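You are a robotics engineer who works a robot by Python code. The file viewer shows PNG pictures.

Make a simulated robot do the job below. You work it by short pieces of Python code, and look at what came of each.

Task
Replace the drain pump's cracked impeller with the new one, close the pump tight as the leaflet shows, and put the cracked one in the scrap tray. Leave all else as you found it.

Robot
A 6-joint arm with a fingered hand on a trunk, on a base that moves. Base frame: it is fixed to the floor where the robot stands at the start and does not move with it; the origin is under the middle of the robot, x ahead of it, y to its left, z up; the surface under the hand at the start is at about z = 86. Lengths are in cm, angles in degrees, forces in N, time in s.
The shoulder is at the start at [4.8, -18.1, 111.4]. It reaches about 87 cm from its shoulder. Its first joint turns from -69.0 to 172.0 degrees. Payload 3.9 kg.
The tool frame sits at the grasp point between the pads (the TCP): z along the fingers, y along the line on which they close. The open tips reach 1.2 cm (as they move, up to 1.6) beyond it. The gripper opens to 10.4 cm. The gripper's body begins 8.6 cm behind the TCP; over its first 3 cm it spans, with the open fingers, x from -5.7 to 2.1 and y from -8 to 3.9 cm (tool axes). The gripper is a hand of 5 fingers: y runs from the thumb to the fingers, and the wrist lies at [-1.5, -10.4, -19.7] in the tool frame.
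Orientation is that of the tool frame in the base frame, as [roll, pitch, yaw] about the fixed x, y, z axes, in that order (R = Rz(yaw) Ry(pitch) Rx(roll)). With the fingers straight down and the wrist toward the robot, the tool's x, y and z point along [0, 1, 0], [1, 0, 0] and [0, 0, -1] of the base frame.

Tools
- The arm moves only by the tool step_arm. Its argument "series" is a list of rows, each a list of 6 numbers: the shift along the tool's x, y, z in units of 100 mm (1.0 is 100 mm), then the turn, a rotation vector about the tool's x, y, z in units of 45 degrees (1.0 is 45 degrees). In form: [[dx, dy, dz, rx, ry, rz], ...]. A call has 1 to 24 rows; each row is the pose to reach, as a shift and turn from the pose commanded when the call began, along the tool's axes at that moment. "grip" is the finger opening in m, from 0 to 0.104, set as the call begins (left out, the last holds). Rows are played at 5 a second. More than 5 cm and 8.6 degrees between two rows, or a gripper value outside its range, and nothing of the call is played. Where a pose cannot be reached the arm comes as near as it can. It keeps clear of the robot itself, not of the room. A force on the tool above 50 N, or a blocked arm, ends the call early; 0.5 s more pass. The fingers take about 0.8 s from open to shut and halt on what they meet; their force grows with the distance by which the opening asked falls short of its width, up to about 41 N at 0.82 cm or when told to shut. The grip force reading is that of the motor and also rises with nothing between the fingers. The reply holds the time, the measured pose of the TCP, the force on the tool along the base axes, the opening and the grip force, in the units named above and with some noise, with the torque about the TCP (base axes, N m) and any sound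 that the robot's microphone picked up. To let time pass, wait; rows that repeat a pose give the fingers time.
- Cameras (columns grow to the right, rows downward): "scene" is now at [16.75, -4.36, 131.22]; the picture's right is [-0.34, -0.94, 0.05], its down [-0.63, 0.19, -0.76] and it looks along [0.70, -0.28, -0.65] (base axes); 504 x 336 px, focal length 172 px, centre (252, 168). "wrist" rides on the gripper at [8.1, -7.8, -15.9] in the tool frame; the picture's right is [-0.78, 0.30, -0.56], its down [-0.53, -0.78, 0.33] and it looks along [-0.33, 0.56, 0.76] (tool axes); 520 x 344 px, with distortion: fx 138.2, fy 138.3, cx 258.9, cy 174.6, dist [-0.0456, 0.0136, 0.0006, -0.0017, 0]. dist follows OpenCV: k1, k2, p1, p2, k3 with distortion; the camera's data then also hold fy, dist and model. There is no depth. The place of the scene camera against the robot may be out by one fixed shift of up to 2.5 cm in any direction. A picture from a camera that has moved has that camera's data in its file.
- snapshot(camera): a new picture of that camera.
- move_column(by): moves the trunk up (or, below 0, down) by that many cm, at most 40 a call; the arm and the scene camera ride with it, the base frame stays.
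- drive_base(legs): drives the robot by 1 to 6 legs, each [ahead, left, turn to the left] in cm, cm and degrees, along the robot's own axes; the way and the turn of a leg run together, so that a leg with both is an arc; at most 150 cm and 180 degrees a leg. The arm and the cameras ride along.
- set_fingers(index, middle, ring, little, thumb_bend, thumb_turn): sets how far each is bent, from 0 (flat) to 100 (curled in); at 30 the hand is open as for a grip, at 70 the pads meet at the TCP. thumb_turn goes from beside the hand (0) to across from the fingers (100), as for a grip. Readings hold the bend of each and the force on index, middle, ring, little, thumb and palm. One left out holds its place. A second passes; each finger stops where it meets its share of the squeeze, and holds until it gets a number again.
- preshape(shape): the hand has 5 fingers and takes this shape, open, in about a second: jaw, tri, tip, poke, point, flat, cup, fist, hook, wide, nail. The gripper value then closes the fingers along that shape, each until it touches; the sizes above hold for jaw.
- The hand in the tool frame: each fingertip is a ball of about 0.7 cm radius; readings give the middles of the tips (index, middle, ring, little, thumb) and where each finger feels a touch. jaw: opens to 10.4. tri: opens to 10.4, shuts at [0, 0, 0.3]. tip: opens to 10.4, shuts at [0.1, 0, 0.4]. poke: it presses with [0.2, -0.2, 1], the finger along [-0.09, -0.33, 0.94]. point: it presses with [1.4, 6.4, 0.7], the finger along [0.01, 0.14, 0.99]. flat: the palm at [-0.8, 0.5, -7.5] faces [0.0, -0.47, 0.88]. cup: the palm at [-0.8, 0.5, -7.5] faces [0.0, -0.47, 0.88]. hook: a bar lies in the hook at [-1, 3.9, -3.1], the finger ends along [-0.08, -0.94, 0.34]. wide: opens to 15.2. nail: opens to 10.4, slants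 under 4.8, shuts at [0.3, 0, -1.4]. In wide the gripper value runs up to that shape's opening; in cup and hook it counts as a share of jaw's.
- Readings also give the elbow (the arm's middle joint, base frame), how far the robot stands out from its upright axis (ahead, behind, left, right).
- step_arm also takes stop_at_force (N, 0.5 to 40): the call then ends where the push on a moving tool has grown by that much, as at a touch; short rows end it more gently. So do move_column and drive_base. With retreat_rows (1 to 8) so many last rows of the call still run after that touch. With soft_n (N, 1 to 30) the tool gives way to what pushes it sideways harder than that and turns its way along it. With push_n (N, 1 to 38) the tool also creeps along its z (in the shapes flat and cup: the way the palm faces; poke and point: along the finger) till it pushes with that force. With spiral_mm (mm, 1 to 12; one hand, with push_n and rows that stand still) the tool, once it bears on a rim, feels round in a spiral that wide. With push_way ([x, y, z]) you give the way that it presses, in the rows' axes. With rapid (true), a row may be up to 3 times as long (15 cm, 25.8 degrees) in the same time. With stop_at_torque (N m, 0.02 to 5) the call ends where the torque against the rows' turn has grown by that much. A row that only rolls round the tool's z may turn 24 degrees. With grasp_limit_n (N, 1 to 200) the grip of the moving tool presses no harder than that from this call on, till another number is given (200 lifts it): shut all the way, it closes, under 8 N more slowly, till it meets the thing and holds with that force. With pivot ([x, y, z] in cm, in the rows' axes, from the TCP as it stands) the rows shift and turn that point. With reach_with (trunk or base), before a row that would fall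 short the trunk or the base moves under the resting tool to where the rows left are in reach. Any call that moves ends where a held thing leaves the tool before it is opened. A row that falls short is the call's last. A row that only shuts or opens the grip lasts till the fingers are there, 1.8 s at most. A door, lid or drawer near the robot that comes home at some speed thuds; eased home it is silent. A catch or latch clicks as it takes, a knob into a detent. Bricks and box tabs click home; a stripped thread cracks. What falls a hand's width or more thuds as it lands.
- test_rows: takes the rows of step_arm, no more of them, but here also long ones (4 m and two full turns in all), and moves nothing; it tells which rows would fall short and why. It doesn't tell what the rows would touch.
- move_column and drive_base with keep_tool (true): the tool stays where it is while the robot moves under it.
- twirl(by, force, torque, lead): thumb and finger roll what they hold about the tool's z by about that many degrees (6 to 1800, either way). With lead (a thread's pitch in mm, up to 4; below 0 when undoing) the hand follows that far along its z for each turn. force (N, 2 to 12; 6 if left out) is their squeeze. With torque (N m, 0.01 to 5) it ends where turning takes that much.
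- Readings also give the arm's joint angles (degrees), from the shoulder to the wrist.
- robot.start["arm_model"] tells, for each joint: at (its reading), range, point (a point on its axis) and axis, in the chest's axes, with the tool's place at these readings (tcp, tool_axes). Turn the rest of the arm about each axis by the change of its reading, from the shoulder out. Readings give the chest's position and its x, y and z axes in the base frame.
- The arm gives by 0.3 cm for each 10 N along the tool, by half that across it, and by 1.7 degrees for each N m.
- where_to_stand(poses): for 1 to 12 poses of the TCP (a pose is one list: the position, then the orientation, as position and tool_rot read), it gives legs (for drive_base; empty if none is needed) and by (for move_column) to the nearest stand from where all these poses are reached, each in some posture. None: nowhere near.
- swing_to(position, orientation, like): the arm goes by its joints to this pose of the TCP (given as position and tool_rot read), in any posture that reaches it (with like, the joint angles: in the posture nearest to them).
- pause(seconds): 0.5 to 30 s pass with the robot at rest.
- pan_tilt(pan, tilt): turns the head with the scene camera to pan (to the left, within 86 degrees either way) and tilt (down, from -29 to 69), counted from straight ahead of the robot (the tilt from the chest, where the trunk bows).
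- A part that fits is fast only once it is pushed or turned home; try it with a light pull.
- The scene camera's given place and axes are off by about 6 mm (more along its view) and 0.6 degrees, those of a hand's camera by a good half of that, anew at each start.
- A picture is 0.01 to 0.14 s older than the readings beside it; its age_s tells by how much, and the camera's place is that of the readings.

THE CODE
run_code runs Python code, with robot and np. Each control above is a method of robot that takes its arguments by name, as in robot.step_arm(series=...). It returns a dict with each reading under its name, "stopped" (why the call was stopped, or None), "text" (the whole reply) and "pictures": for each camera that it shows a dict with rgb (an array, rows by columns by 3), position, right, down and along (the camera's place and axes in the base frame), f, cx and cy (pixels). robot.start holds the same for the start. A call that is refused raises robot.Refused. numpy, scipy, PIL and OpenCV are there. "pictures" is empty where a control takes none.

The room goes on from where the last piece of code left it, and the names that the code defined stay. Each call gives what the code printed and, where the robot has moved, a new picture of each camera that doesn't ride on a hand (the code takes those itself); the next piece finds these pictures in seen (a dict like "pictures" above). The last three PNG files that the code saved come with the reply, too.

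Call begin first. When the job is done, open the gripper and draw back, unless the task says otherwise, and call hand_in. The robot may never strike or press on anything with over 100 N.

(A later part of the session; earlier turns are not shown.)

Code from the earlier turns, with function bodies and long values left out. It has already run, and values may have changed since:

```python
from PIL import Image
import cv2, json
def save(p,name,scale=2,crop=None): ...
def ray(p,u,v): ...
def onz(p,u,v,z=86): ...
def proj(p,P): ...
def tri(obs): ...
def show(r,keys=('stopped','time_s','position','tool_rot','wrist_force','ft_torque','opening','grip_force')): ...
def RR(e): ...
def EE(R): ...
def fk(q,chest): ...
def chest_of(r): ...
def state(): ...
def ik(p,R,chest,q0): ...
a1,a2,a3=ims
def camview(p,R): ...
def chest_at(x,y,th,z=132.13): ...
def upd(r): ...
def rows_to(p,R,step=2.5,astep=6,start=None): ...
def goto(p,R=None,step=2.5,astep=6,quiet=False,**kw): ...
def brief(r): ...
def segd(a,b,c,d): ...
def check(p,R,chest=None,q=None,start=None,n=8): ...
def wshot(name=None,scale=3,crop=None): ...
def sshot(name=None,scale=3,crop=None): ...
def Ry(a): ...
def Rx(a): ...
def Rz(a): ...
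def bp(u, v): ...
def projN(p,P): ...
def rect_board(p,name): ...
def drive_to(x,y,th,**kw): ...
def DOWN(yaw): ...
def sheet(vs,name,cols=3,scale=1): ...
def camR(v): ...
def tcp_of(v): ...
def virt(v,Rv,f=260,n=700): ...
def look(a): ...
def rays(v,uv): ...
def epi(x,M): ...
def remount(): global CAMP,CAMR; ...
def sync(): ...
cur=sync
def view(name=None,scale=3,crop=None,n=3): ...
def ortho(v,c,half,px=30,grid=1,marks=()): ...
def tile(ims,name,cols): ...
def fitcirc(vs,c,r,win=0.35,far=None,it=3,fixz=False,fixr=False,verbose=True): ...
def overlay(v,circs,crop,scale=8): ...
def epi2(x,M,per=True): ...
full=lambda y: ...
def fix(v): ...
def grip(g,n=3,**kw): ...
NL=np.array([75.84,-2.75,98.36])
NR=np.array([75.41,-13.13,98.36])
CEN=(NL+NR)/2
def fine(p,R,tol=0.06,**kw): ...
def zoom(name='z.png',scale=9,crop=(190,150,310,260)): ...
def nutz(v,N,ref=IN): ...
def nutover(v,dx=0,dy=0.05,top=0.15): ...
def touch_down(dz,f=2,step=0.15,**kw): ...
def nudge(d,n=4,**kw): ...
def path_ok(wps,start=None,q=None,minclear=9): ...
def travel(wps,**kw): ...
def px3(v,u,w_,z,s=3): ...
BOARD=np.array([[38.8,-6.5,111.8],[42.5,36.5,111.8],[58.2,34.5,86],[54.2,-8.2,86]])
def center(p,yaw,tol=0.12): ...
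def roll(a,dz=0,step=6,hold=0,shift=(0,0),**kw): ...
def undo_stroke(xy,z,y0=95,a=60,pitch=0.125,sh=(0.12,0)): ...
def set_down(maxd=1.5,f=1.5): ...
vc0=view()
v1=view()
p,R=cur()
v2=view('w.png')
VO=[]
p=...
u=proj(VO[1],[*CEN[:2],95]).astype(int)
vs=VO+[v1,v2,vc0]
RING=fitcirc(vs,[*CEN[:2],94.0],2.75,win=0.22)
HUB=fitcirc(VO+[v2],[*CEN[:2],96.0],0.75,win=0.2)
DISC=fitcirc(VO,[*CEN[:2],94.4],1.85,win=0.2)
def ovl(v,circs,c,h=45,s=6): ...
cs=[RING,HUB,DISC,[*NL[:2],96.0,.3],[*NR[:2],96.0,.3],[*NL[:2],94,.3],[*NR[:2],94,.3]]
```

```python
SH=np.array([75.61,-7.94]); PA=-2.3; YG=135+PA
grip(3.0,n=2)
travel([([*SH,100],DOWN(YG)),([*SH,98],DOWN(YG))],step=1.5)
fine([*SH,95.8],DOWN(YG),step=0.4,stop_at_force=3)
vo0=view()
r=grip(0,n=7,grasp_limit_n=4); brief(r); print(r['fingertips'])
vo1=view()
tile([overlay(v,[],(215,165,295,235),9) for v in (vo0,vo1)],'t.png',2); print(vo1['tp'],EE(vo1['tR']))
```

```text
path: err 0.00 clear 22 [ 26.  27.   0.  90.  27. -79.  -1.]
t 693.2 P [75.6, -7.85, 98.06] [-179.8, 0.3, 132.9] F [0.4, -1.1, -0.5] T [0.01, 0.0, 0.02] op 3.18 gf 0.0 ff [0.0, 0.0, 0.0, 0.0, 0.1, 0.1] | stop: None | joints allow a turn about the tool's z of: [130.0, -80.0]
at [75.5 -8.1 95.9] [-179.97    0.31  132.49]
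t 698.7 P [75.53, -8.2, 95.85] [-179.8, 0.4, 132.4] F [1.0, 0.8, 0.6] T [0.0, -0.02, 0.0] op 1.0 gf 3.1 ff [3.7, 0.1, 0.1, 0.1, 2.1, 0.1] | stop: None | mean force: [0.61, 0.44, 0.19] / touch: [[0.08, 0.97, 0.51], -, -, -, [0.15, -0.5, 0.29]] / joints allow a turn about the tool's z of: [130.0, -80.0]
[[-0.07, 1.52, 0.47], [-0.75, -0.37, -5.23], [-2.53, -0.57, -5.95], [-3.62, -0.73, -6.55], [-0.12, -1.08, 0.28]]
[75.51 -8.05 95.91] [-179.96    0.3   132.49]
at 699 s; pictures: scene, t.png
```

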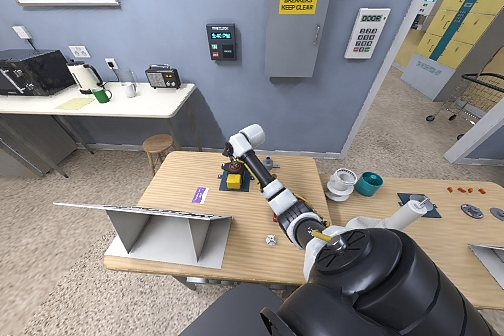

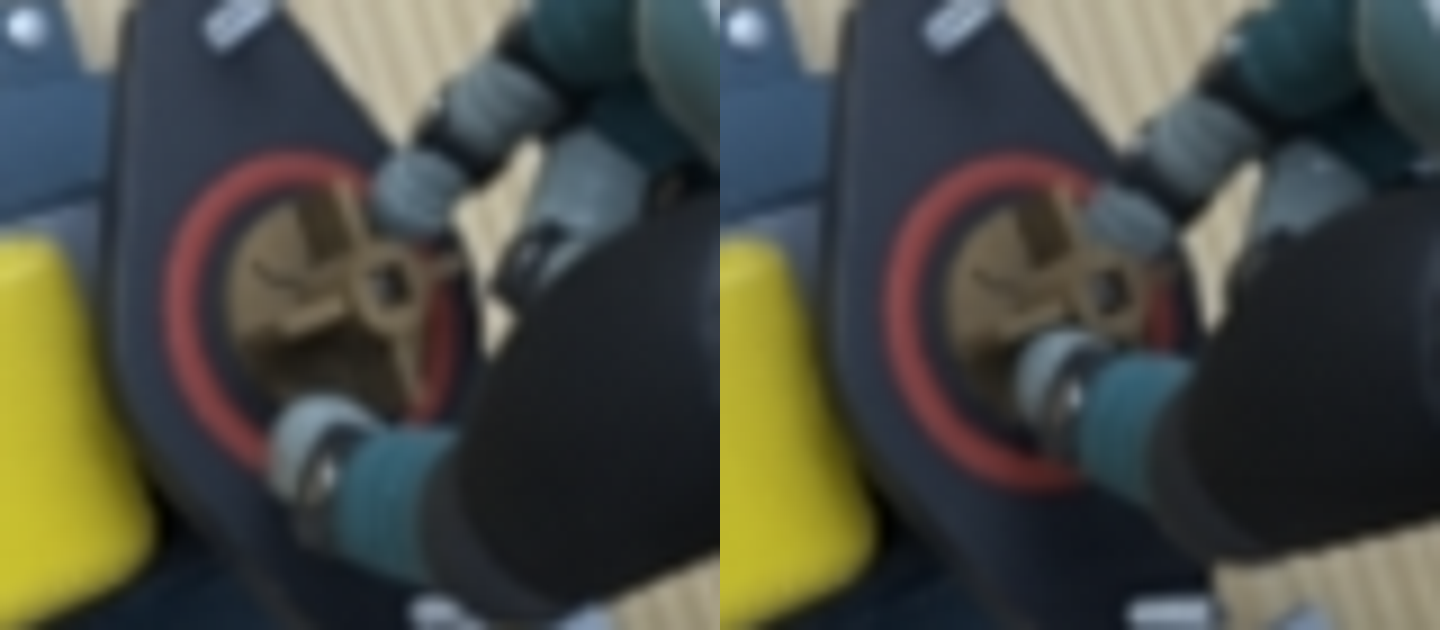

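```python
r=nudge([0.1,0.12,-0.08],n=4)
r=grip(0,n=4,grasp_limit_n=10); brief(r); print(cur()[0])
vo1=view()
for dz in (0.15,0.2,0.3,0.4,0.5,0.6):
    r=nudge([0,0,dz],n=5,stop_at_force=8)
    if r['stopped']: break
vo2=view()
tile([overlay(v,[],(215,165,295,235),9) for v in (vo1,vo2)],'t.png',2)
```

```text
nudge [0.1, 0.12, -0.08] P [75.51, -7.98, 95.89] meanF [0.8, -0.01, 1.55] T [-0.01, 0.0, 0.0] op 1.13 None
t 700.5 P [75.52, -7.94, 95.86] [-180.0, 0.3, 132.4] F [1.0, -0.1, 0.9] T [-0.01, 0.0, 0.01] op 1.16 gf 10.2 ff [9.9, 0.0, 0.0, 0.0, 9.4, 0.0] | stop: None | mean force: [0.73, -0.44, 1.72] / touch: [[0.06, 0.97, 0.39], -, -, -, [0.1, -0.45, 0.29]] / joints allow a turn about the tool's z of: [130.0, -80.0]
[75.58 -7.99 95.62]
nudge [0, 0, 0.15] P [75.72, -7.99, 95.86] meanF [-0.06, 0.02, -0.06] T [0.01, 0.0, -0.04] op 1.16 None
nudge [0, 0, 0.2] P [75.61, -8.01, 96.19] meanF [0.46, -0.23, -0.03] T [-0.03, 0.0, -0.01] op 1.17 None
nudge [0, 0, 0.3] P [75.67, -8.06, 96.44] meanF [0.09, -0.02, -0.14] T [0.0, 0.0, 0.02] op 1.17 None
nudge [0, 0, 0.4] P [75.57, -8.02, 96.73] meanF [-0.08, 0.06, -0.1] T [-0.01, 0.0, -0.01] op 1.17 None
nudge [0, 0, 0.5] P [75.58, -8.01, 97.37] meanF [0.06, 0.08, -0.08] T [0.0, 0.04, 0.03] op 1.17 None
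nudge [0, 0, 0.6] P [75.67, -8.03, 97.92] meanF [0.01, -0.02, -0.16] T [-0.01, 0.01, 0.01] op 1.17 None
at 708 s; pictures: scene, t.png
```

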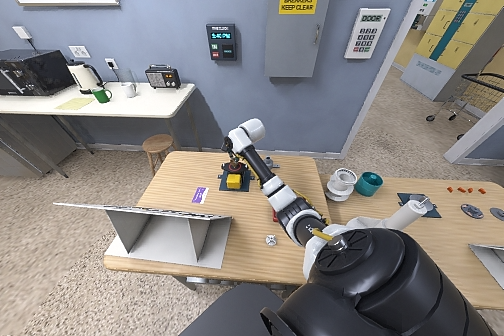

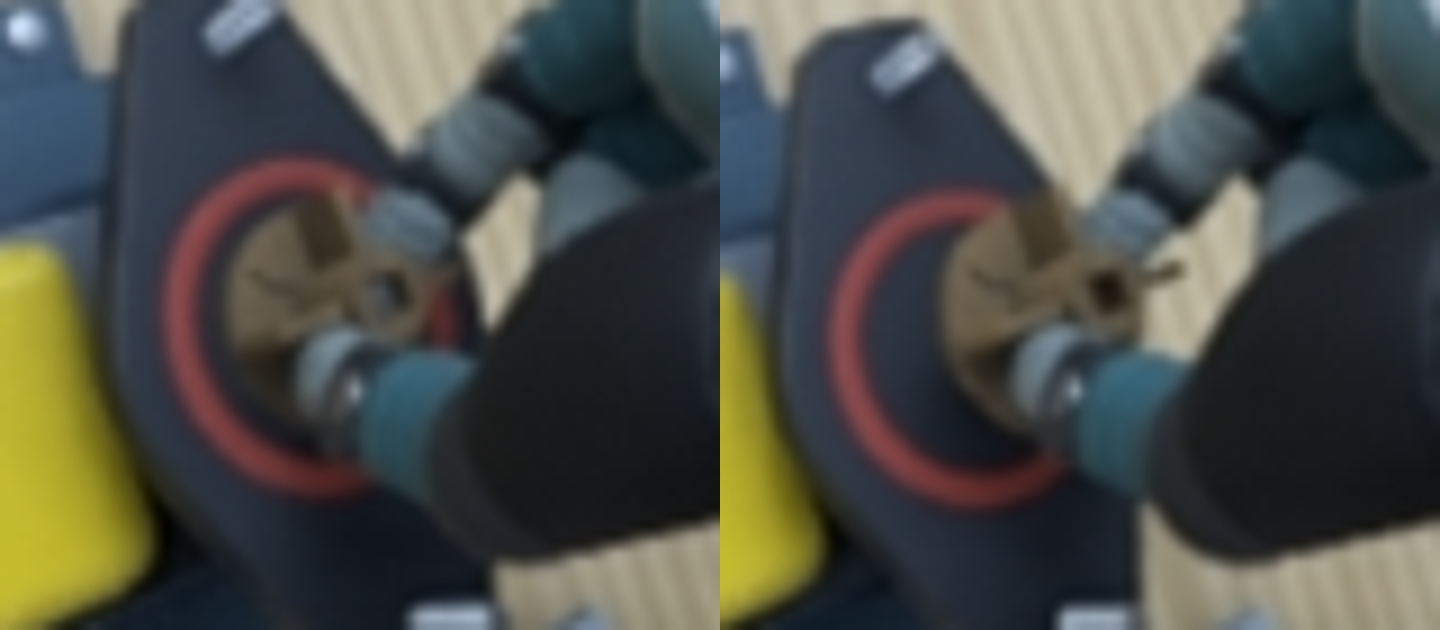

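```python
p,R=cur(); r=goto(p+[0,0,4],R,step=1,stop_at_force=5)
vo3=zoom()
for th in (42,30,20,10):
    c2=chest_at(8.84,-15.67,th)
    for k,p in {'tray':[59,-32,89],'trayup':[59,-32,97],'imp':[45.5,-23.5,88],'impup':[45.5,-23.5,98],'impview':[55,-28,90]}.items():
        o=[]
        for yaw in range(40,200,20):
            q,e=ik(np.array(p),DOWN(yaw),c2,[10,50,0,100,40,-60,0]); pts=fk(q,c2)[2]
            cl=min(segd(pts[1],pts[3],BOARD[0],BOARD[1]),segd(pts[3],pts[5],BOARD[0],BOARD[1]))
            o.append(f"{yaw}:"+(f"c{cl:.0f},z{pts[3][2]:.0f},w{q[5]:.0f}" if e<.05 else 'X'))
        print(th,k,' '.join(o))
```

```text
t 710.0 P [75.83, -8.16, 101.95] [-179.9, 0.2, 132.5] F [-0.6, 1.2, -0.8] T [0.0, -0.03, 0.0] op 1.17 gf 9.7 ff [9.7, 0.1, 0.1, 0.0, 9.6, 0.0] | stop: None | touch: [[0.07, 0.96, 0.43], -, -, -, [0.2, -0.5, 0.31]] / joints allow a turn about the tool's z of: [140.0, -80.0]
42 tray 40:c22,z106,w-104 60:c24,z111,w-88 80:X 100:X 120:X 140:X 160:X 180:X
42 trayup 40:c23,z116,w-111 60:X 80:X 100:X 120:X 140:X 160:X 180:X
42 imp 40:c11,z101,w-97 60:c14,z102,w-84 80:c18,z104,w-74 100:c21,z106,w-66 120:c24,z111,w-55 140:c26,z119,w-37 160:X 180:X
42 impup 40:c12,z100,w-111 60:c15,z101,w-101 80:X 100:X 120:X 140:X 160:X 180:X
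42 impview 40:c17,z101,w-108 60:c19,z104,w-96 80:c22,z110,w-80 100:X 120:X 140:X 160:X 180:X
30 tray 40:c22,z100,w-99 60:c24,z101,w-88 80:c27,z103,w-77 100:c31,z108,w-63 120:c34,z114,w-47 140:c38,z119,w-35 160:c38,z120,w-41 180:c38,z116,w-61
30 trayup 40:c22,z101,w-113 60:c24,z102,w-103 80:c27,z107,w-89 100:X 120:X 140:X 160:X 180:X
30 imp 40:c11,z102,w-86 60:c14,z102,w-75 80:c18,z102,w-70 100:c21,z102,w-69 120:c24,z103,w-67 140:c26,z106,w-63 160:c28,z109,w-58 180:c29,z111,w-62
30 impup 40:X 60:X 80:X 100:X 120:X 140:X 160:X 180:X
30 impview 40:c17,z99,w-100 60:c19,z99,w-90 80:c22,z100,w-82 100:c26,z104,w-72 120:c29,z109,w-59 140:c32,z115,w-45 160:c35,z118,w-42 180:c37,z116,w-58
20 tray 40:c21,z100,w-92 60:c24,z99,w-84 80:c27,z100,w-78 100:c31,z101,w-73 120:c34,z103,w-68 140:c37,z106,w-67 160:c39,z107,w-74 180:c38,z107,w-88
20 trayup 40:c20,z101,w-104 60:c23,z100,w-98 80:c27,z100,w-93 100:c31,z102,w-86 120:c35,z107,w-76 140:c38,z110,w-70 160:c40,z111,w-75 180:c39,z110,w-90
20 imp 40:X 60:X 80:X 100:c21,z102,w-70 120:c24,z100,w-75 140:c26,z100,w-78 160:c28,z101,w-82 180:c29,z102,w-90
20 impup 40:X 60:X 80:X 100:X 120:X 140:X 160:c28,z104,w-89 180:c29,z106,w-91
20 impview 40:c16,z100,w-91 60:c19,z99,w-84 80:c22,z99,w-80 100:c26,z99,w-78 120:c29,z101,w-75 140:c32,z103,w-73 160:c35,z105,w-77 180:c36,z105,w-88
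10 tray 40:c20,z101,w-84 60:c22,z100,w-78 80:c25,z100,w-75 100:c29,z100,w-76 120:c33,z100,w-78 140:c35,z102,w-82 160:c37,z103,w-90 180:c36,z104,w-101
10 trayup 40:c18,z102,w-95 60:c21,z101,w-90 80:c24,z101,w-90 100:c29,z100,w-91 120:c33,z101,w-91 140:c36,z103,w-92 160:c37,z105,w-98 180:c37,z106,w-108
10 imp 40:X 60:X 80:X 100:X 120:c24,z101,w-80 140:c26,z99,w-88 160:c28,z99,w-96 180:c28,z99,w-106
10 impup 40:X 60:X 80:X 100:X 120:X 140:c25,z100,w-109 160:c27,z99,w-113 180:X
10 impview 40:c15,z102,w-83 60:c18,z101,w-76 80:c21,z100,w-76 100:c25,z100,w-79 120:c28,z99,w-83 140:c31,z100,w-87 160:c33,z101,w-93 180:c33,z102,w-103
at 710 s; pictures: scene, z.png
```

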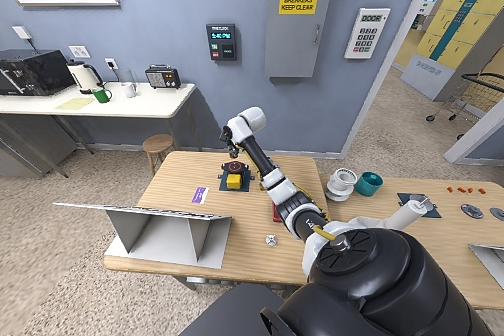

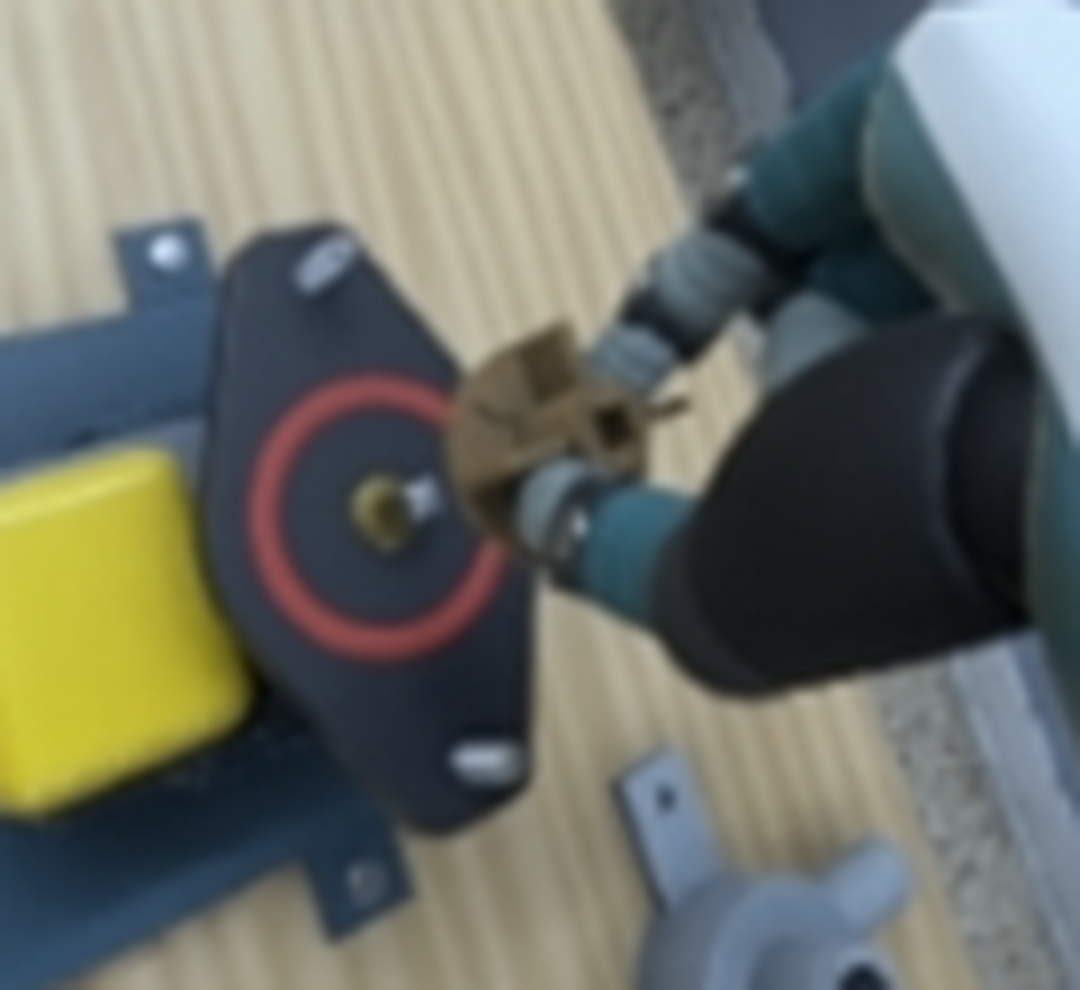

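```python
r=upd(robot.drive_base(legs=[[0,0,-20]])); brief(r); print(r['robot x, y, heading'],r['elbow'])
robot.pan_tilt(pan=-28,tilt=50)
travel([([77,-30,100],DOWN(150))],step=1.5)
v=view('w.png')
# far wall of the tray, rectified
U,Z=np.meshgrid(np.linspace(-41,-23,1000),np.linspace(90,85,280))
P=np.stack([np.full_like(U,63.5),U,Z],-1);mx,my=projN(v,P);Image.fromarray(cv2.remap(v['rgb'],mx,my,cv2.INTER_CUBIC)).save('t.png')
```

```text
t 711.6 P [74.22, -31.4, 101.95] [-179.9, 0.3, 112.6] F [0.4, -0.8, -0.3] T [-0.01, -0.01, 0.0] op 1.17 gf 10.5 ff [9.5, 0.1, 0.0, 0.1, 9.5, 0.1] | stop: None | touch: [[0.05, 0.97, 0.48], -, -, -, [0.14, -0.55, 0.31]]
[8.22, -15.86, 21.7] [37.01, -40.51, 108.11]
path: err 0.00 clear 31 [ 43.  29.   0.  68.  50. -87. -44.]
t 715.1 P [76.88, -30.07, 100.01] [-179.9, 0.0, 150.1] F [-0.4, -0.1, -0.2] T [0.01, -0.01, 0.01] op 1.16 gf 9.7 ff [9.9, 0.0, 0.0, 0.0, 9.7, 0.1] | stop: None | touch: [[0.14, 0.99, 0.4], -, -, -, [0.05, -0.51, 0.3]] / joints allow a turn about the tool's z of: [160.0, -30.0]
at 715 s; pictures: scene, w.png, t.png
```

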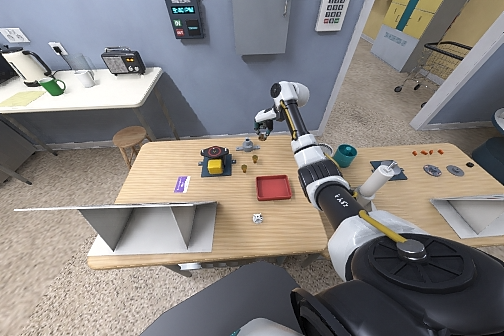

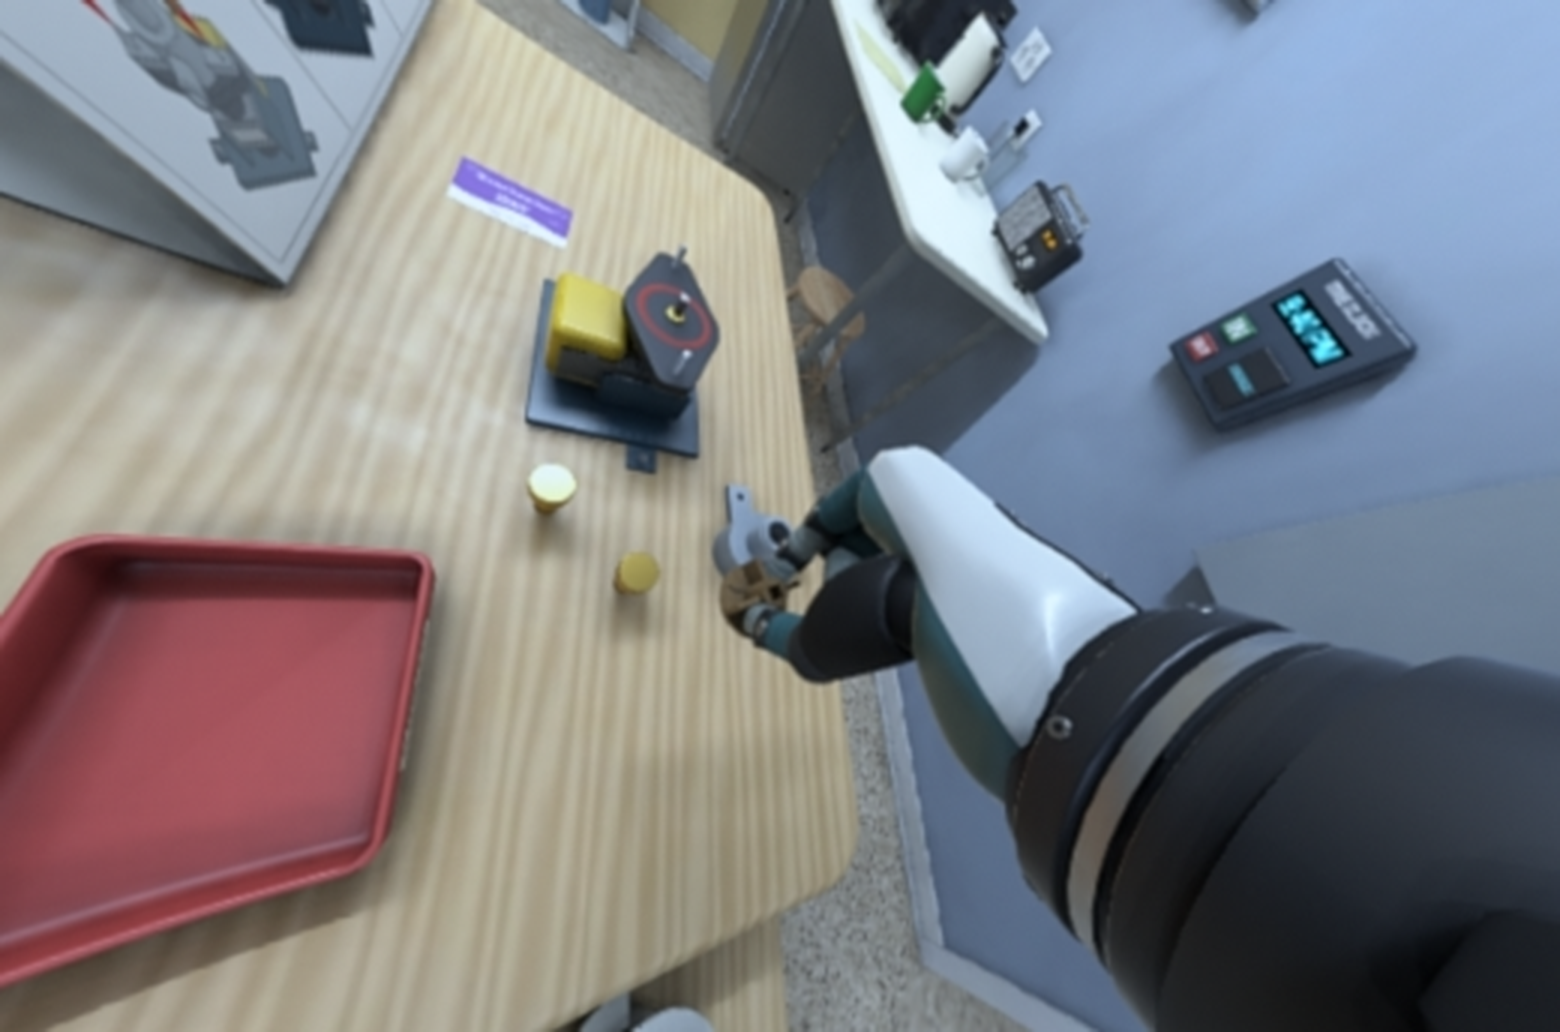

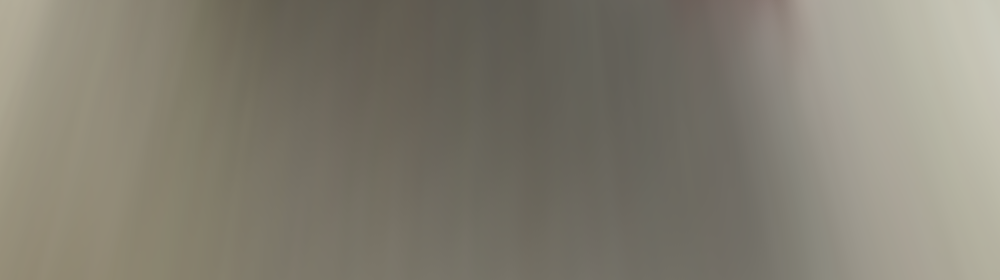

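```python
vt0=v
for tgt,yaw in (([84,-34,96],130),([82,-35,96],135),([81,-35,96],135)):
    if path_ok([(tgt,DOWN(yaw))]): travel([(tgt,DOWN(yaw))],step=1.5); break
v=view('w.png')
print([px3(vt0,a,b,88.4) for a,b in [(430,555),(375,870),(70,538)]])
U,Z=np.meshgrid(np.linspace(-41,-23,1000),np.linspace(90,85,280))
P=np.stack([62.4+(U+32)*0.04,U,Z],-1);mx,my=projN(v,P);Image.fromarray(cv2.remap(v['rgb'],mx,my,cv2.INTER_CUBIC)).save('t.png')
```

```text
path: err 0.00 clear 30 [ 57.  26.   0.  35.  39. -67. -44.]
path: err 0.00 clear 30 [ 57.  26.   0.  35.  39. -67. -44.]
t 718.1 P [84.01, -34.1, 96.1] [179.9, -0.2, 129.8] F [0.1, -0.2, 0.2] T [0.01, 0.02, -0.03] op 1.03 gf 10.2 ff [9.1, 0.0, 0.0, 0.0, 9.0, 0.1] | stop: None | touch: [[0.06, 0.98, 0.42], -, -, -, [0.06, -0.56, 0.25]] / joints allow a turn about the tool's z of: [100.0, 0.0]
[array([ 62.95, -25.25,  88.4 ]), array([ 62.53, -39.22,  88.4 ]), array([ 52.38, -24.87,  88.4 ])]
at 718 s; pictures: scene, w.png, t.png
```

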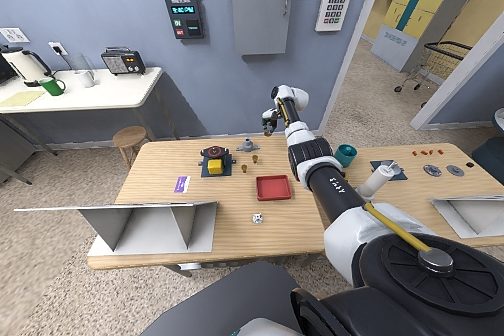

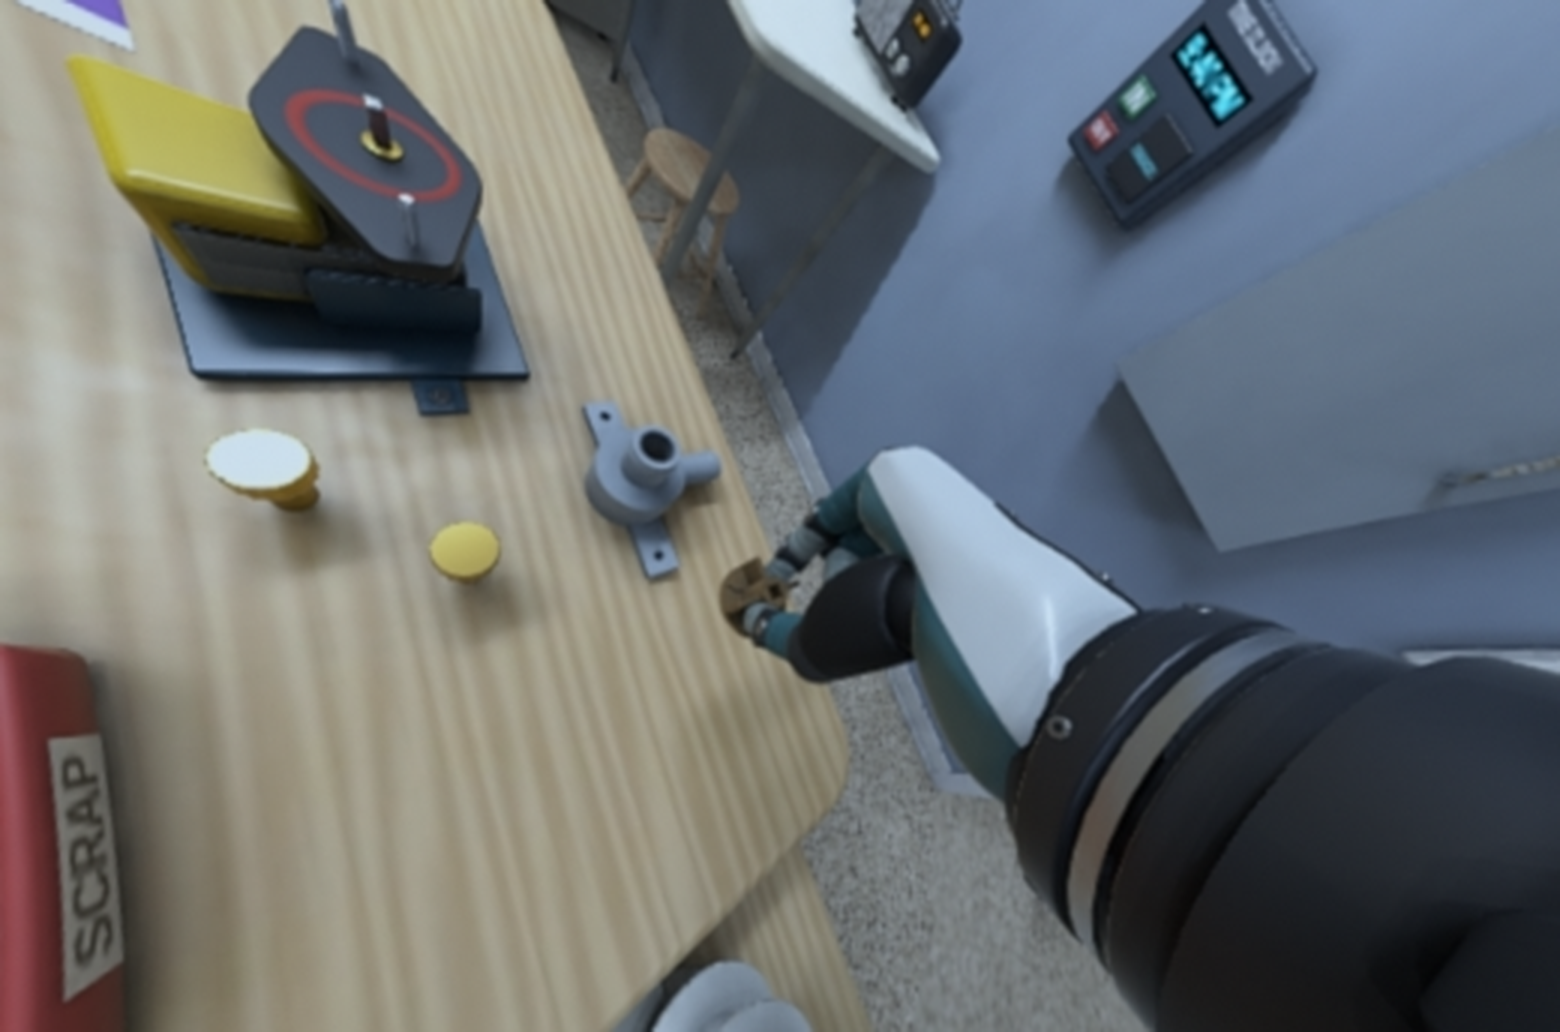

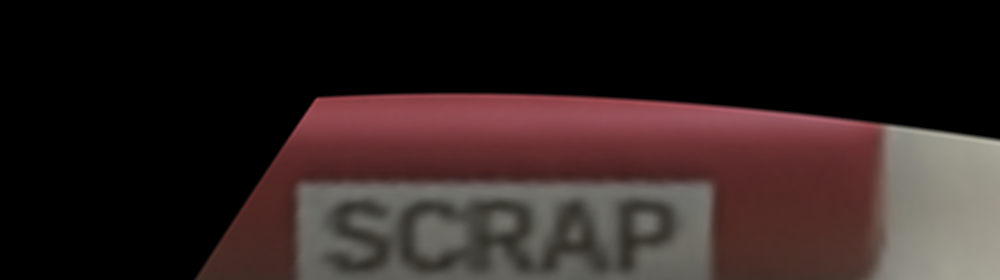

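```python
print(onz(a3,927/2.5,433/2.5,0),onz(a3,1090/2.5,838/2.5,20),onz(a3,1260/2.5,655/2.5,88),onz(a2,130/2.5,778/2.5,0),onz(a2,220/2.5,700/2.5,0))
for (bx,by,th) in ((0,-14,20),(-4,-12,20),(-4,-12,10)):
    c2=chest_at(bx,by,th)
    for k,p in {'tray':[57.5,-32,88],'trayup':[57.5,-32,97],'imp':[45.5,-23.5,88],'impup':[45.5,-23.5,96],'impview':[56,-25,92]}.items():
        o=[]
        for yaw in range(60,200,20):
            q,e=ik(np.array(p),DOWN(yaw),c2,[10,50,0,100,40,-60,0]); pts=fk(q,c2)[2]
            cl=min(segd(pts[1],pts[3],BOARD[0],BOARD[1]),segd(pts[3],pts[5],BOARD[0],BOARD[1]))
            o.append(f"{yaw}:"+(f"c{cl:.0f},z{pts[3][2]:.0f},w{q[5]:.0f}" if e<.05 else 'X'))
        print(bx,by,th,k,' '.join(o))
```

```text
[ -92.94 -262.41    0.  ] [-86.53 -70.09  20.  ] [-73.96 -73.19  88.  ] [-117.09   98.7     0.  ] [-100.81  114.13    0.  ]
0 -14 20 tray 60:c23,z101,w-79 80:c27,z101,w-73 100:c30,z102,w-68 120:c34,z104,w-66 140:c36,z105,w-70 160:c37,z107,w-79 180:c36,z108,w-92
0 -14 20 trayup 60:c23,z102,w-94 80:c27,z102,w-88 100:c30,z104,w-82 120:c34,z106,w-77 140:c37,z108,w-77 160:c38,z110,w-86 180:c37,z110,w-99
0 -14 20 imp 60:c14,z100,w-78 80:c18,z99,w-75 100:c21,z99,w-74 120:c24,z99,w-75 140:c26,z101,w-76 160:c28,z102,w-81 180:c29,z103,w-91
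0 -14 20 impup 60:c14,z101,w-90 80:c18,z100,w-89 100:c21,z99,w-91 120:c24,z100,w-90 140:c26,z102,w-86 160:c28,z104,w-86 180:c29,z105,w-95
0 -14 20 impview 60:c16,z101,w-85 80:c19,z101,w-81 100:c23,z101,w-79 120:c26,z102,w-78 140:c29,z103,w-80 160:c31,z105,w-86 180:c31,z106,w-97
-4 -12 20 tray 60:c23,z102,w-76 80:c26,z102,w-69 100:c30,z103,w-65 120:c33,z105,w-65 140:c35,z107,w-70 160:c35,z109,w-81 180:c32,z112,w-92
-4 -12 20 trayup 60:c23,z104,w-90 80:c26,z104,w-85 100:c30,z105,w-79 120:c34,z107,w-76 140:c36,z109,w-79 160:c36,z111,w-88 180:c34,z113,w-101
-4 -12 20 imp 60:c14,z100,w-80 80:c18,z99,w-76 100:c21,z99,w-74 120:c24,z100,w-73 140:c26,z102,w-74 160:c28,z103,w-80 180:c29,z104,w-91
-4 -12 20 impup 60:c14,z100,w-93 80:c18,z100,w-91 100:c21,z100,w-89 120:c24,z101,w-86 140:c26,z104,w-82 160:c28,z106,w-85 180:c29,z106,w-96
-4 -12 20 impview 60:c16,z102,w-83 80:c19,z102,w-79 100:c23,z102,w-76 120:c26,z103,w-75 140:c29,z105,w-78 160:c30,z107,w-86 180:c29,z109,w-96
-4 -12 10 tray 60:c22,z104,w-70 80:c25,z103,w-67 100:c29,z103,w-67 120:c31,z105,w-70 140:c33,z107,w-76 160:c32,z110,w-84 180:X
-4 -12 10 trayup 60:c21,z105,w-84 80:c25,z104,w-82 100:c28,z105,w-81 120:c31,z106,w-83 140:c33,z108,w-88 160:c33,z111,w-95 180:c31,z115,w-103
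-4 -12 10 imp 60:c14,z101,w-74 80:c18,z100,w-72 100:c21,z100,w-74 120:c24,z100,w-78 140:c26,z100,w-83 160:c28,z102,w-91 180:c28,z103,w-101
-4 -12 10 impup 60:c14,z103,w-85 80:c18,z102,w-85 100:c21,z101,w-89 120:c24,z100,w-92 140:c26,z101,w-96 160:c28,z103,w-101 180:c28,z104,w-110
-4 -12 10 impview 60:c15,z104,w-77 80:c18,z103,w-74 100:c22,z103,w-75 120:c25,z104,w-78 140:c27,z105,w-83 160:c28,z108,w-90 180:c27,z111,w-98
at 718 s; pictures: none, as the robot has not moved
```

```python
travel([([69,-34,97],DOWN(130))],step=1.5)
drive_to(-2,-13,20)
travel([([57.5,-32,95],DOWN(130))],step=1.5)
vt=view('w.png')
r=goto([57.5,-32,89.2],DOWN(130),step=0.8,stop_at_force=3)
set_down(1.8)
v=zoom()
```

```text
path: err 0.00 clear 31 [ 14.  40.   0. 100.  50. -75. -11.]
t 721.4 P [68.95, -34.21, 96.83] [179.8, -0.2, 129.8] F [-0.3, 0.0, 0.0] T [0.0, 0.0, 0.03] op 0.92 gf 9.7 ff [8.7, 0.0, 0.0, 0.1, 8.8, 0.0] | stop: None | touch: [[0.18, 1.03, 0.43], -, -, -, [0.13, -0.49, 0.34]] / joints allow a turn about the tool's z of: [130.0, -70.0]
t 723.5 P [58.17, -33.14, 96.91] [180.0, -0.1, 128.1] F [-0.1, -1.2, -1.5] T [0.0, 0.04, 0.0] op 0.92 gf 9.4 ff [8.8, 0.0, 0.1, 0.1, 8.8, 0.0] | stop: None | touch: [[0.15, 1.05, 0.42], -, -, -, [0.12, -0.49, 0.32]]
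[-1.9, -12.65, 20.0]
path: err 0.00 clear 34 [ 13.  38.   0.  99.  48. -74. -14.]
t 724.2 P [57.56, -31.84, 94.91] [-180.0, -0.1, 130.0] F [0.4, 0.5, -0.3] T [0.04, -0.03, -0.02] op 0.92 gf 9.9 ff [8.9, 0.0, 0.0, 0.0, 8.8, 0.0] | stop: None | touch: [[0.17, 0.97, 0.44], -, -, -, [0.11, -0.52, 0.33]] / joints allow a turn about the tool's z of: [140.0, -70.0]
t 727.0 P [57.58, -32.18, 89.25] [-180.0, -0.1, 130.0] F [0.0, 0.2, -0.5] T [0.04, -0.01, 0.02] op 0.92 gf 10.6 ff [9.0, 0.0, 0.0, 0.0, 9.0, 0.0] | stop: None | touch: [[0.21, 1.04, 0.42], -, -, -, [0.19, -0.47, 0.32]] / joints allow a turn about the tool's z of: [180.0, -80.0]
t 730.7 P [57.45, -32.08, 87.99] [179.9, -0.1, 130.0] F [0.0, 0.9, 0.2] T [-0.02, 0.02, 0.02] op 1.01 gf 9.2 ff [9.2, 0.1, 0.1, 0.0, 9.2, 0.1] | stop: stopped in row 16: the force on the tool changed by as much as was asked; the commanded pose now lies on the row's line, as far along as the tool got | touch: [[0.21, 0.92, 0.37], -, -, -, [0.23, -0.57, 0.27]] / joints allow a turn about the tool's z of: [170.0, -80.0] / stopped in row 16: the force on the tool changed by as much as was asked; the commanded pose now lies on the row's line, as far along as the tool got
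nudge [0, 0, -0.06] P [57.64, -32.24, 87.88] meanF [0.0, -0.27, 1.38] T [0.0, 0.01, -0.02] op 1.02 None
[ 57.63 -32.12  87.99] [-0.05, -0.65, 2.67]
at 733 s; pictures: scene, w.png, z.png
```

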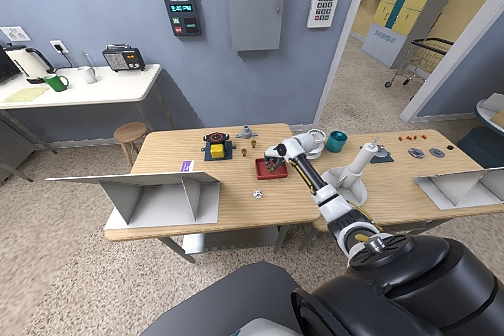

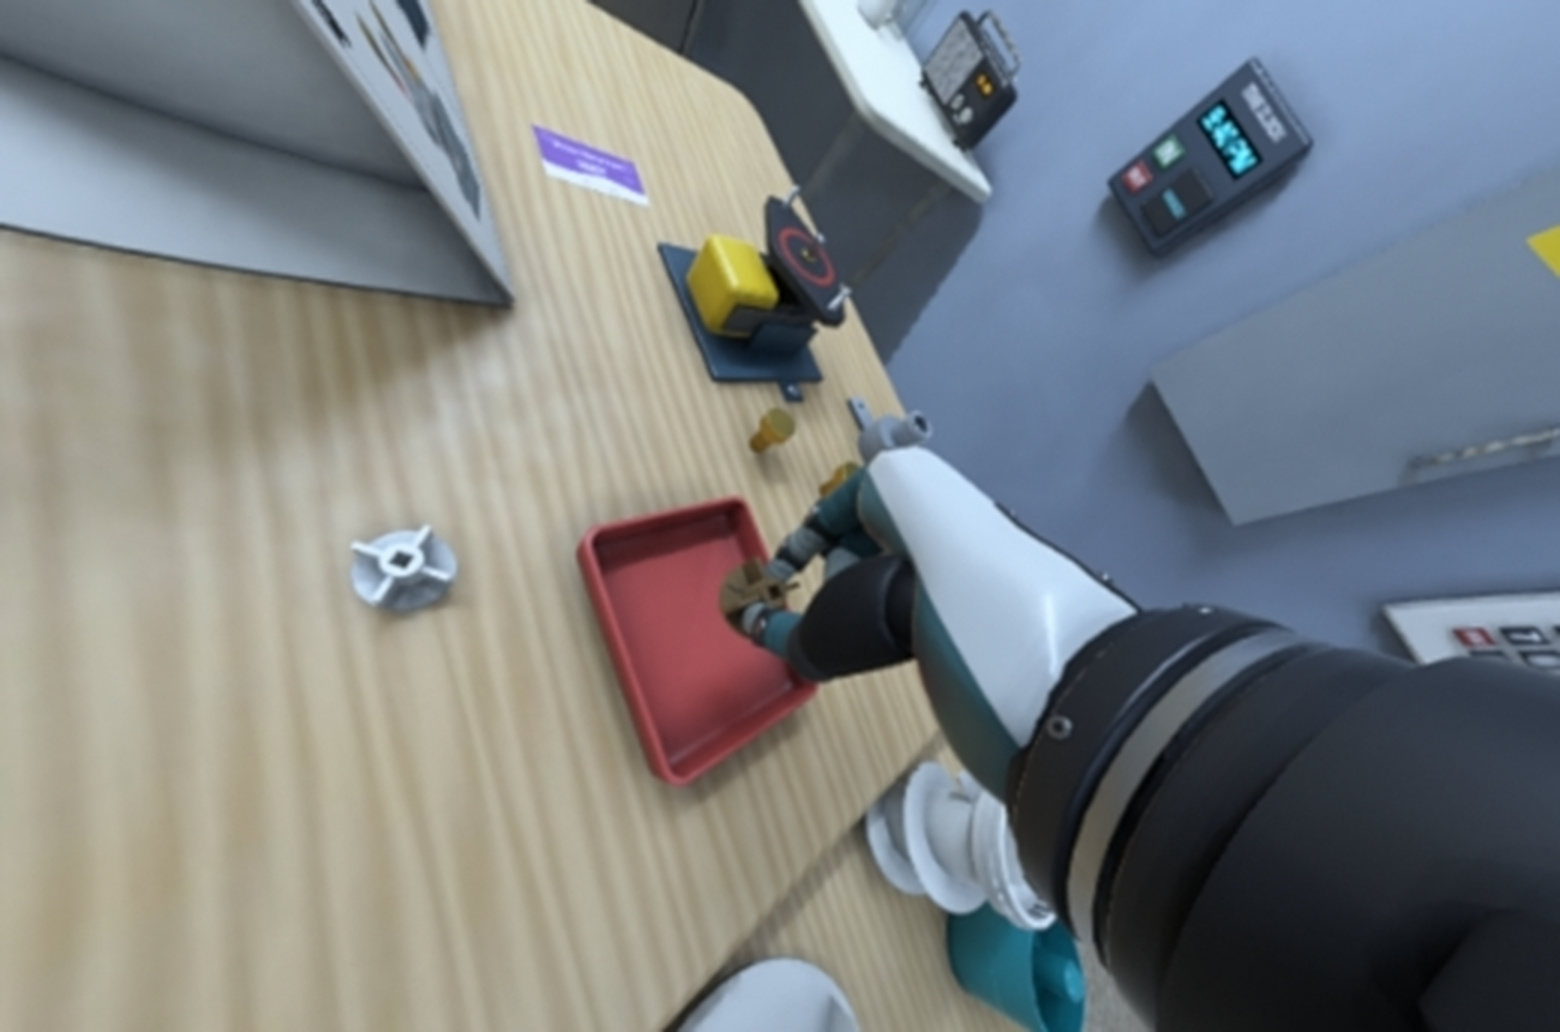

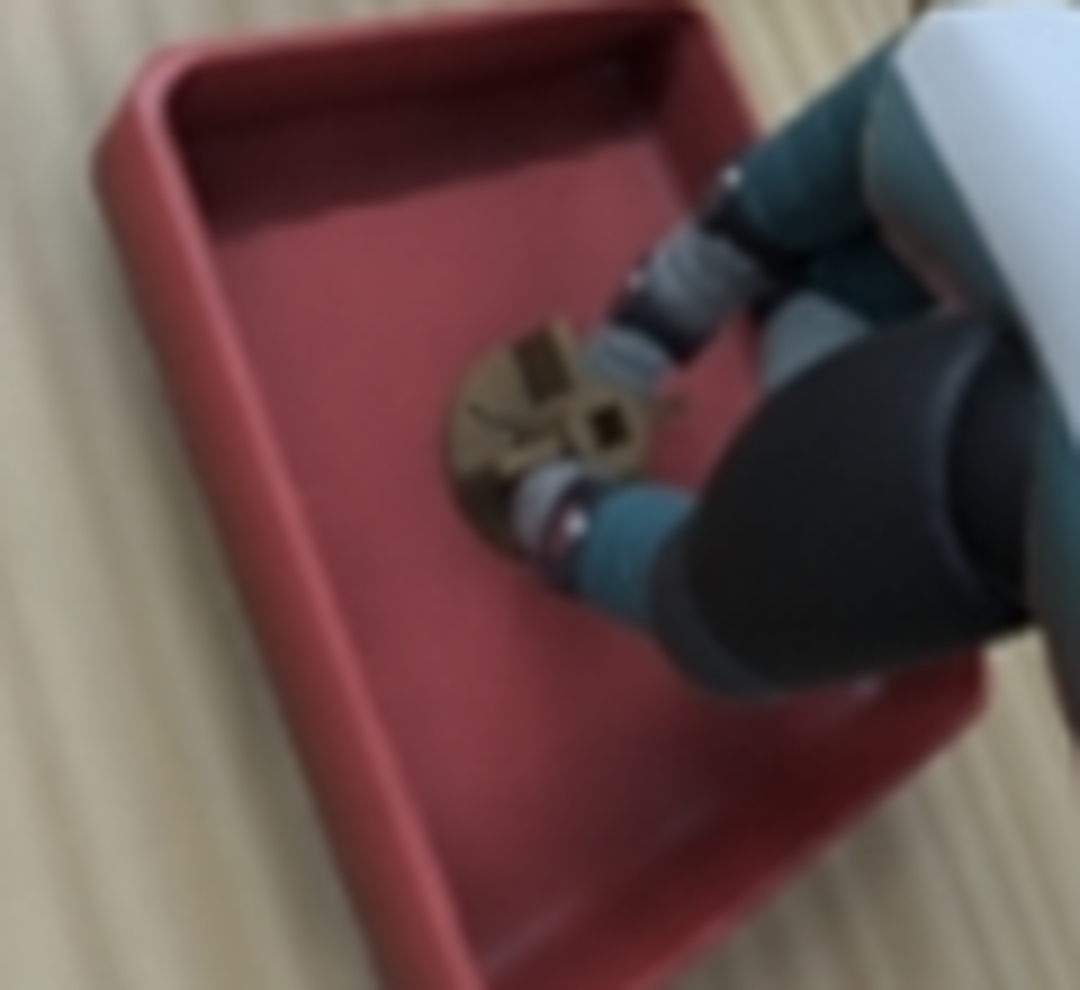

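```python
nudge([0,0,0.06]); grip(3.2,n=4)
p,R=cur(); goto(p+[0,0,5],R,step=1)
VN=[vt,view()]
for p,yaw in (([56.5,-25,92],130),([54,-20,92],150),([50,-24,93],130)):
    travel([(p,DOWN(yaw))],step=1.2); robot.pause(seconds=0.5); VN.append(view(n=5))
c=px3(vt,402,559,87.95);print(c)
HN=fitcirc(VN,c,0.73,win=0.22); DN=fitcirc(VN,[*HN[:2],86.3],1.88,win=0.25)
tile([ortho(v,HN[:3],2.5,100) for v in VN]+[cv2.resize(VN[2]['rgb'],(500,500))],'t.png',3)
```

```text
nudge [0, 0, 0.06] P [57.63, -32.06, 88.06] meanF [-0.07, -0.17, 2.56] T [0.03, -0.01, -0.01] op 1.02 None
t 737.4 P [57.62, -31.99, 92.93] [-180.0, -0.1, 130.0] F [0.0, -0.5, -0.2] T [-0.01, 0.0, -0.01] op 3.24 gf 0.0 ff [0.0, 0.0, 0.1, 0.1, 0.1, 0.1] | stop: None | joints allow a turn about the tool's z of: [150.0, -100.0]
path: err 0.00 clear 28 [ 15.  23.   0.  99.  34. -77. -16.]
t 739.1 P [56.63, -25.16, 92.08] [-180.0, -0.1, 130.0] F [0.7, 0.5, -0.7] T [-0.01, -0.03, 0.0] op 3.24 gf 0.0 ff [0.1, 0.0, 0.0, 0.1, 0.0, 0.1] | stop: None | joints allow a turn about the tool's z of: [140.0, -80.0]
path: err 0.00 clear 25 [ 17.  18.   0.  99.  41. -85. -33.]
t 741.0 P [53.95, -19.93, 92.11] [-180.0, 0.4, 150.2] F [0.0, -0.7, -0.1] T [0.02, 0.0, 0.0] op 3.24 gf 0.1 ff [0.0, 0.0, 0.0, 0.0, 0.1, 0.0] | stop: None | joints allow a turn about the tool's z of: [160.0, -60.0]
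path: err 0.00 clear 24 [  4.  23.   0. 114.  32. -80.  -9.]
t 743.0 P [50.0, -24.12, 92.95] [-179.8, 0.0, 130.0] F [-0.2, -0.1, 0.1] T [-0.02, 0.02, 0.04] op 3.24 gf 0.0 ff [0.0, 0.0, 0.1, 0.1, 0.0, 0.0] | stop: None | joints allow a turn about the tool's z of: [130.0, -80.0]
[ 44.98 -23.79  87.95]
[ 45.024 -23.783  87.656   0.733] n 234 med 0.048
[ 45.036 -23.774  85.98    1.897] n 240 med 0.062
at 743 s; pictures: scene, t.png
```

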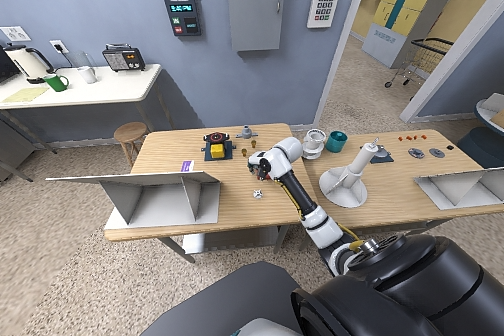

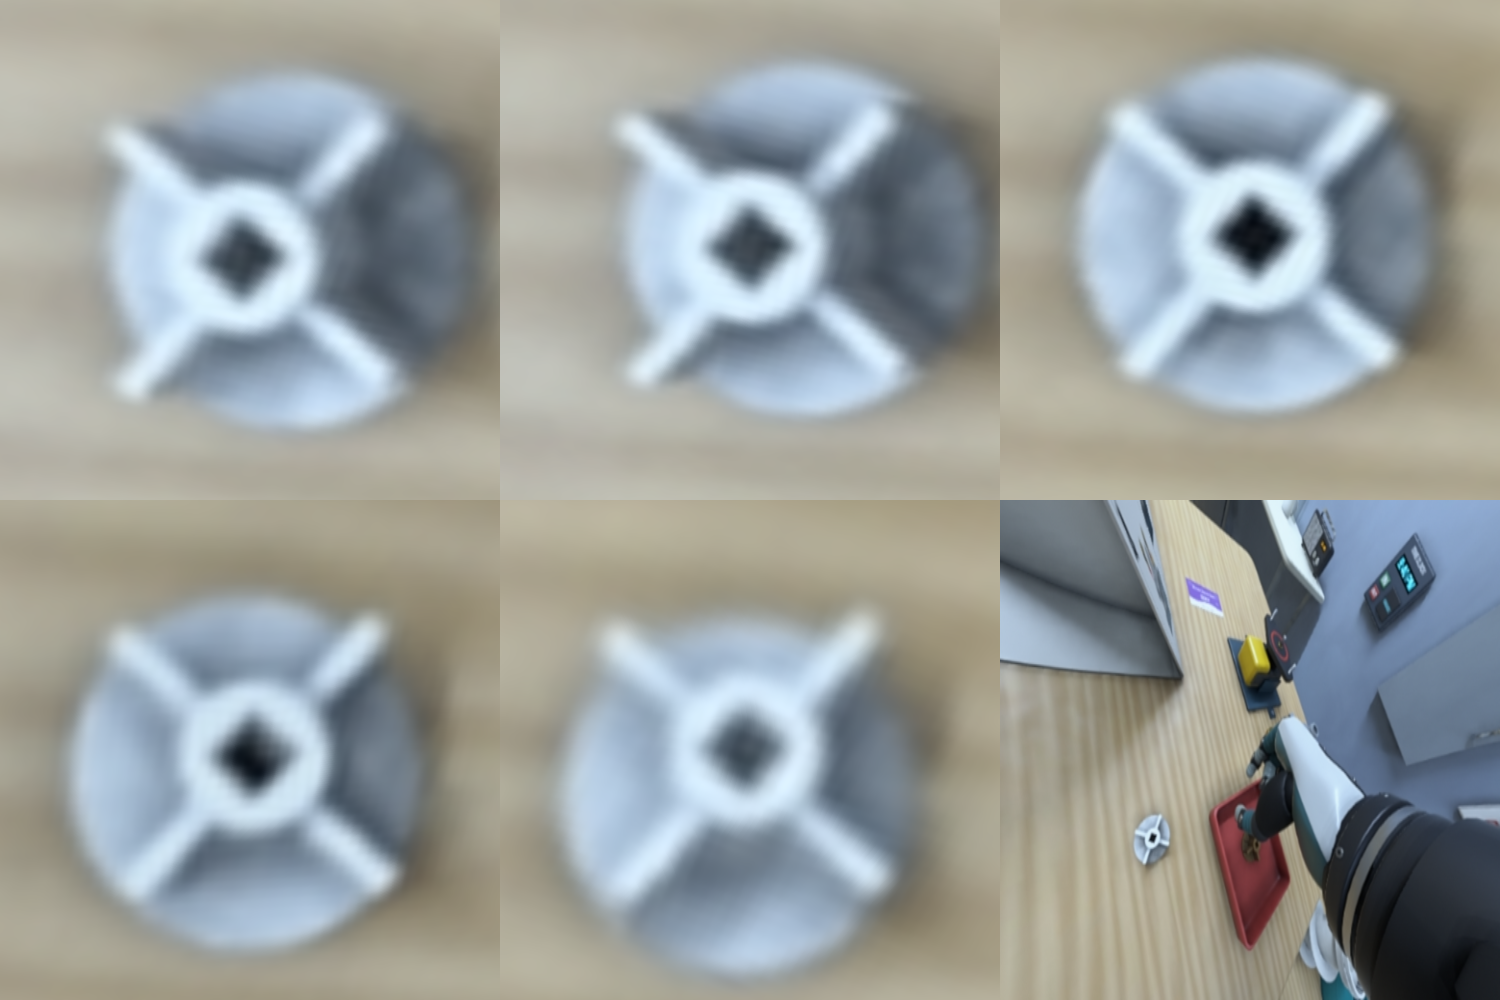

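```python
IM=np.array([45.03,-23.78]); YI=182.6
grip(3.0,n=2)
wp=[([47,-24,93],DOWN(160)),([*IM,92],DOWN(YI)),([*IM,89.8],DOWN(YI))]
travel(wp,step=1.2)
va=view(); print(va['tp']); fitcirc(VN+[va],[*IM,87.7],0.73,win=0.22)
r=goto([*IM,87.58],DOWN(YI),step=0.4,stop_at_force=3)
vb=view(); print(vb['tp'],EE(vb['tR']))
tile([overlay(v,[[*IM,87.75,.73]],(215,165,295,235),9) for v in (va,vb)],'t.png',2)
```

```text
path: err 0.00 clear 25 [  7.  30.   0. 106.  65. -92. -57.]
t 747.8 P [45.23, -23.72, 89.79] [179.8, 0.0, -177.4] F [0.2, -0.1, -1.5] T [0.01, 0.03, 0.01] op 3.21 gf 0.0 ff [0.0, 0.0, 0.1, 0.0, 0.1, 0.0] | stop: None | joints allow a turn about the tool's z of: [80.0, -30.0]
[ 45.19 -23.72  89.73]
[ 45.034 -23.78   87.615   0.739] n 282 med 0.047
t 749.4 P [44.96, -23.79, 87.61] [-179.8, -0.1, -177.4] F [-0.9, -0.2, 0.4] T [-0.01, 0.04, 0.01] op 3.21 gf 0.0 ff [0.0, 0.1, 0.0, 0.0, 0.0, 0.0] | stop: None | joints allow a turn about the tool's z of: [80.0, -30.0]
[ 44.99 -23.83  87.76] [-179.91   -0.05 -177.48]
at 749 s; pictures: scene, t.png
```

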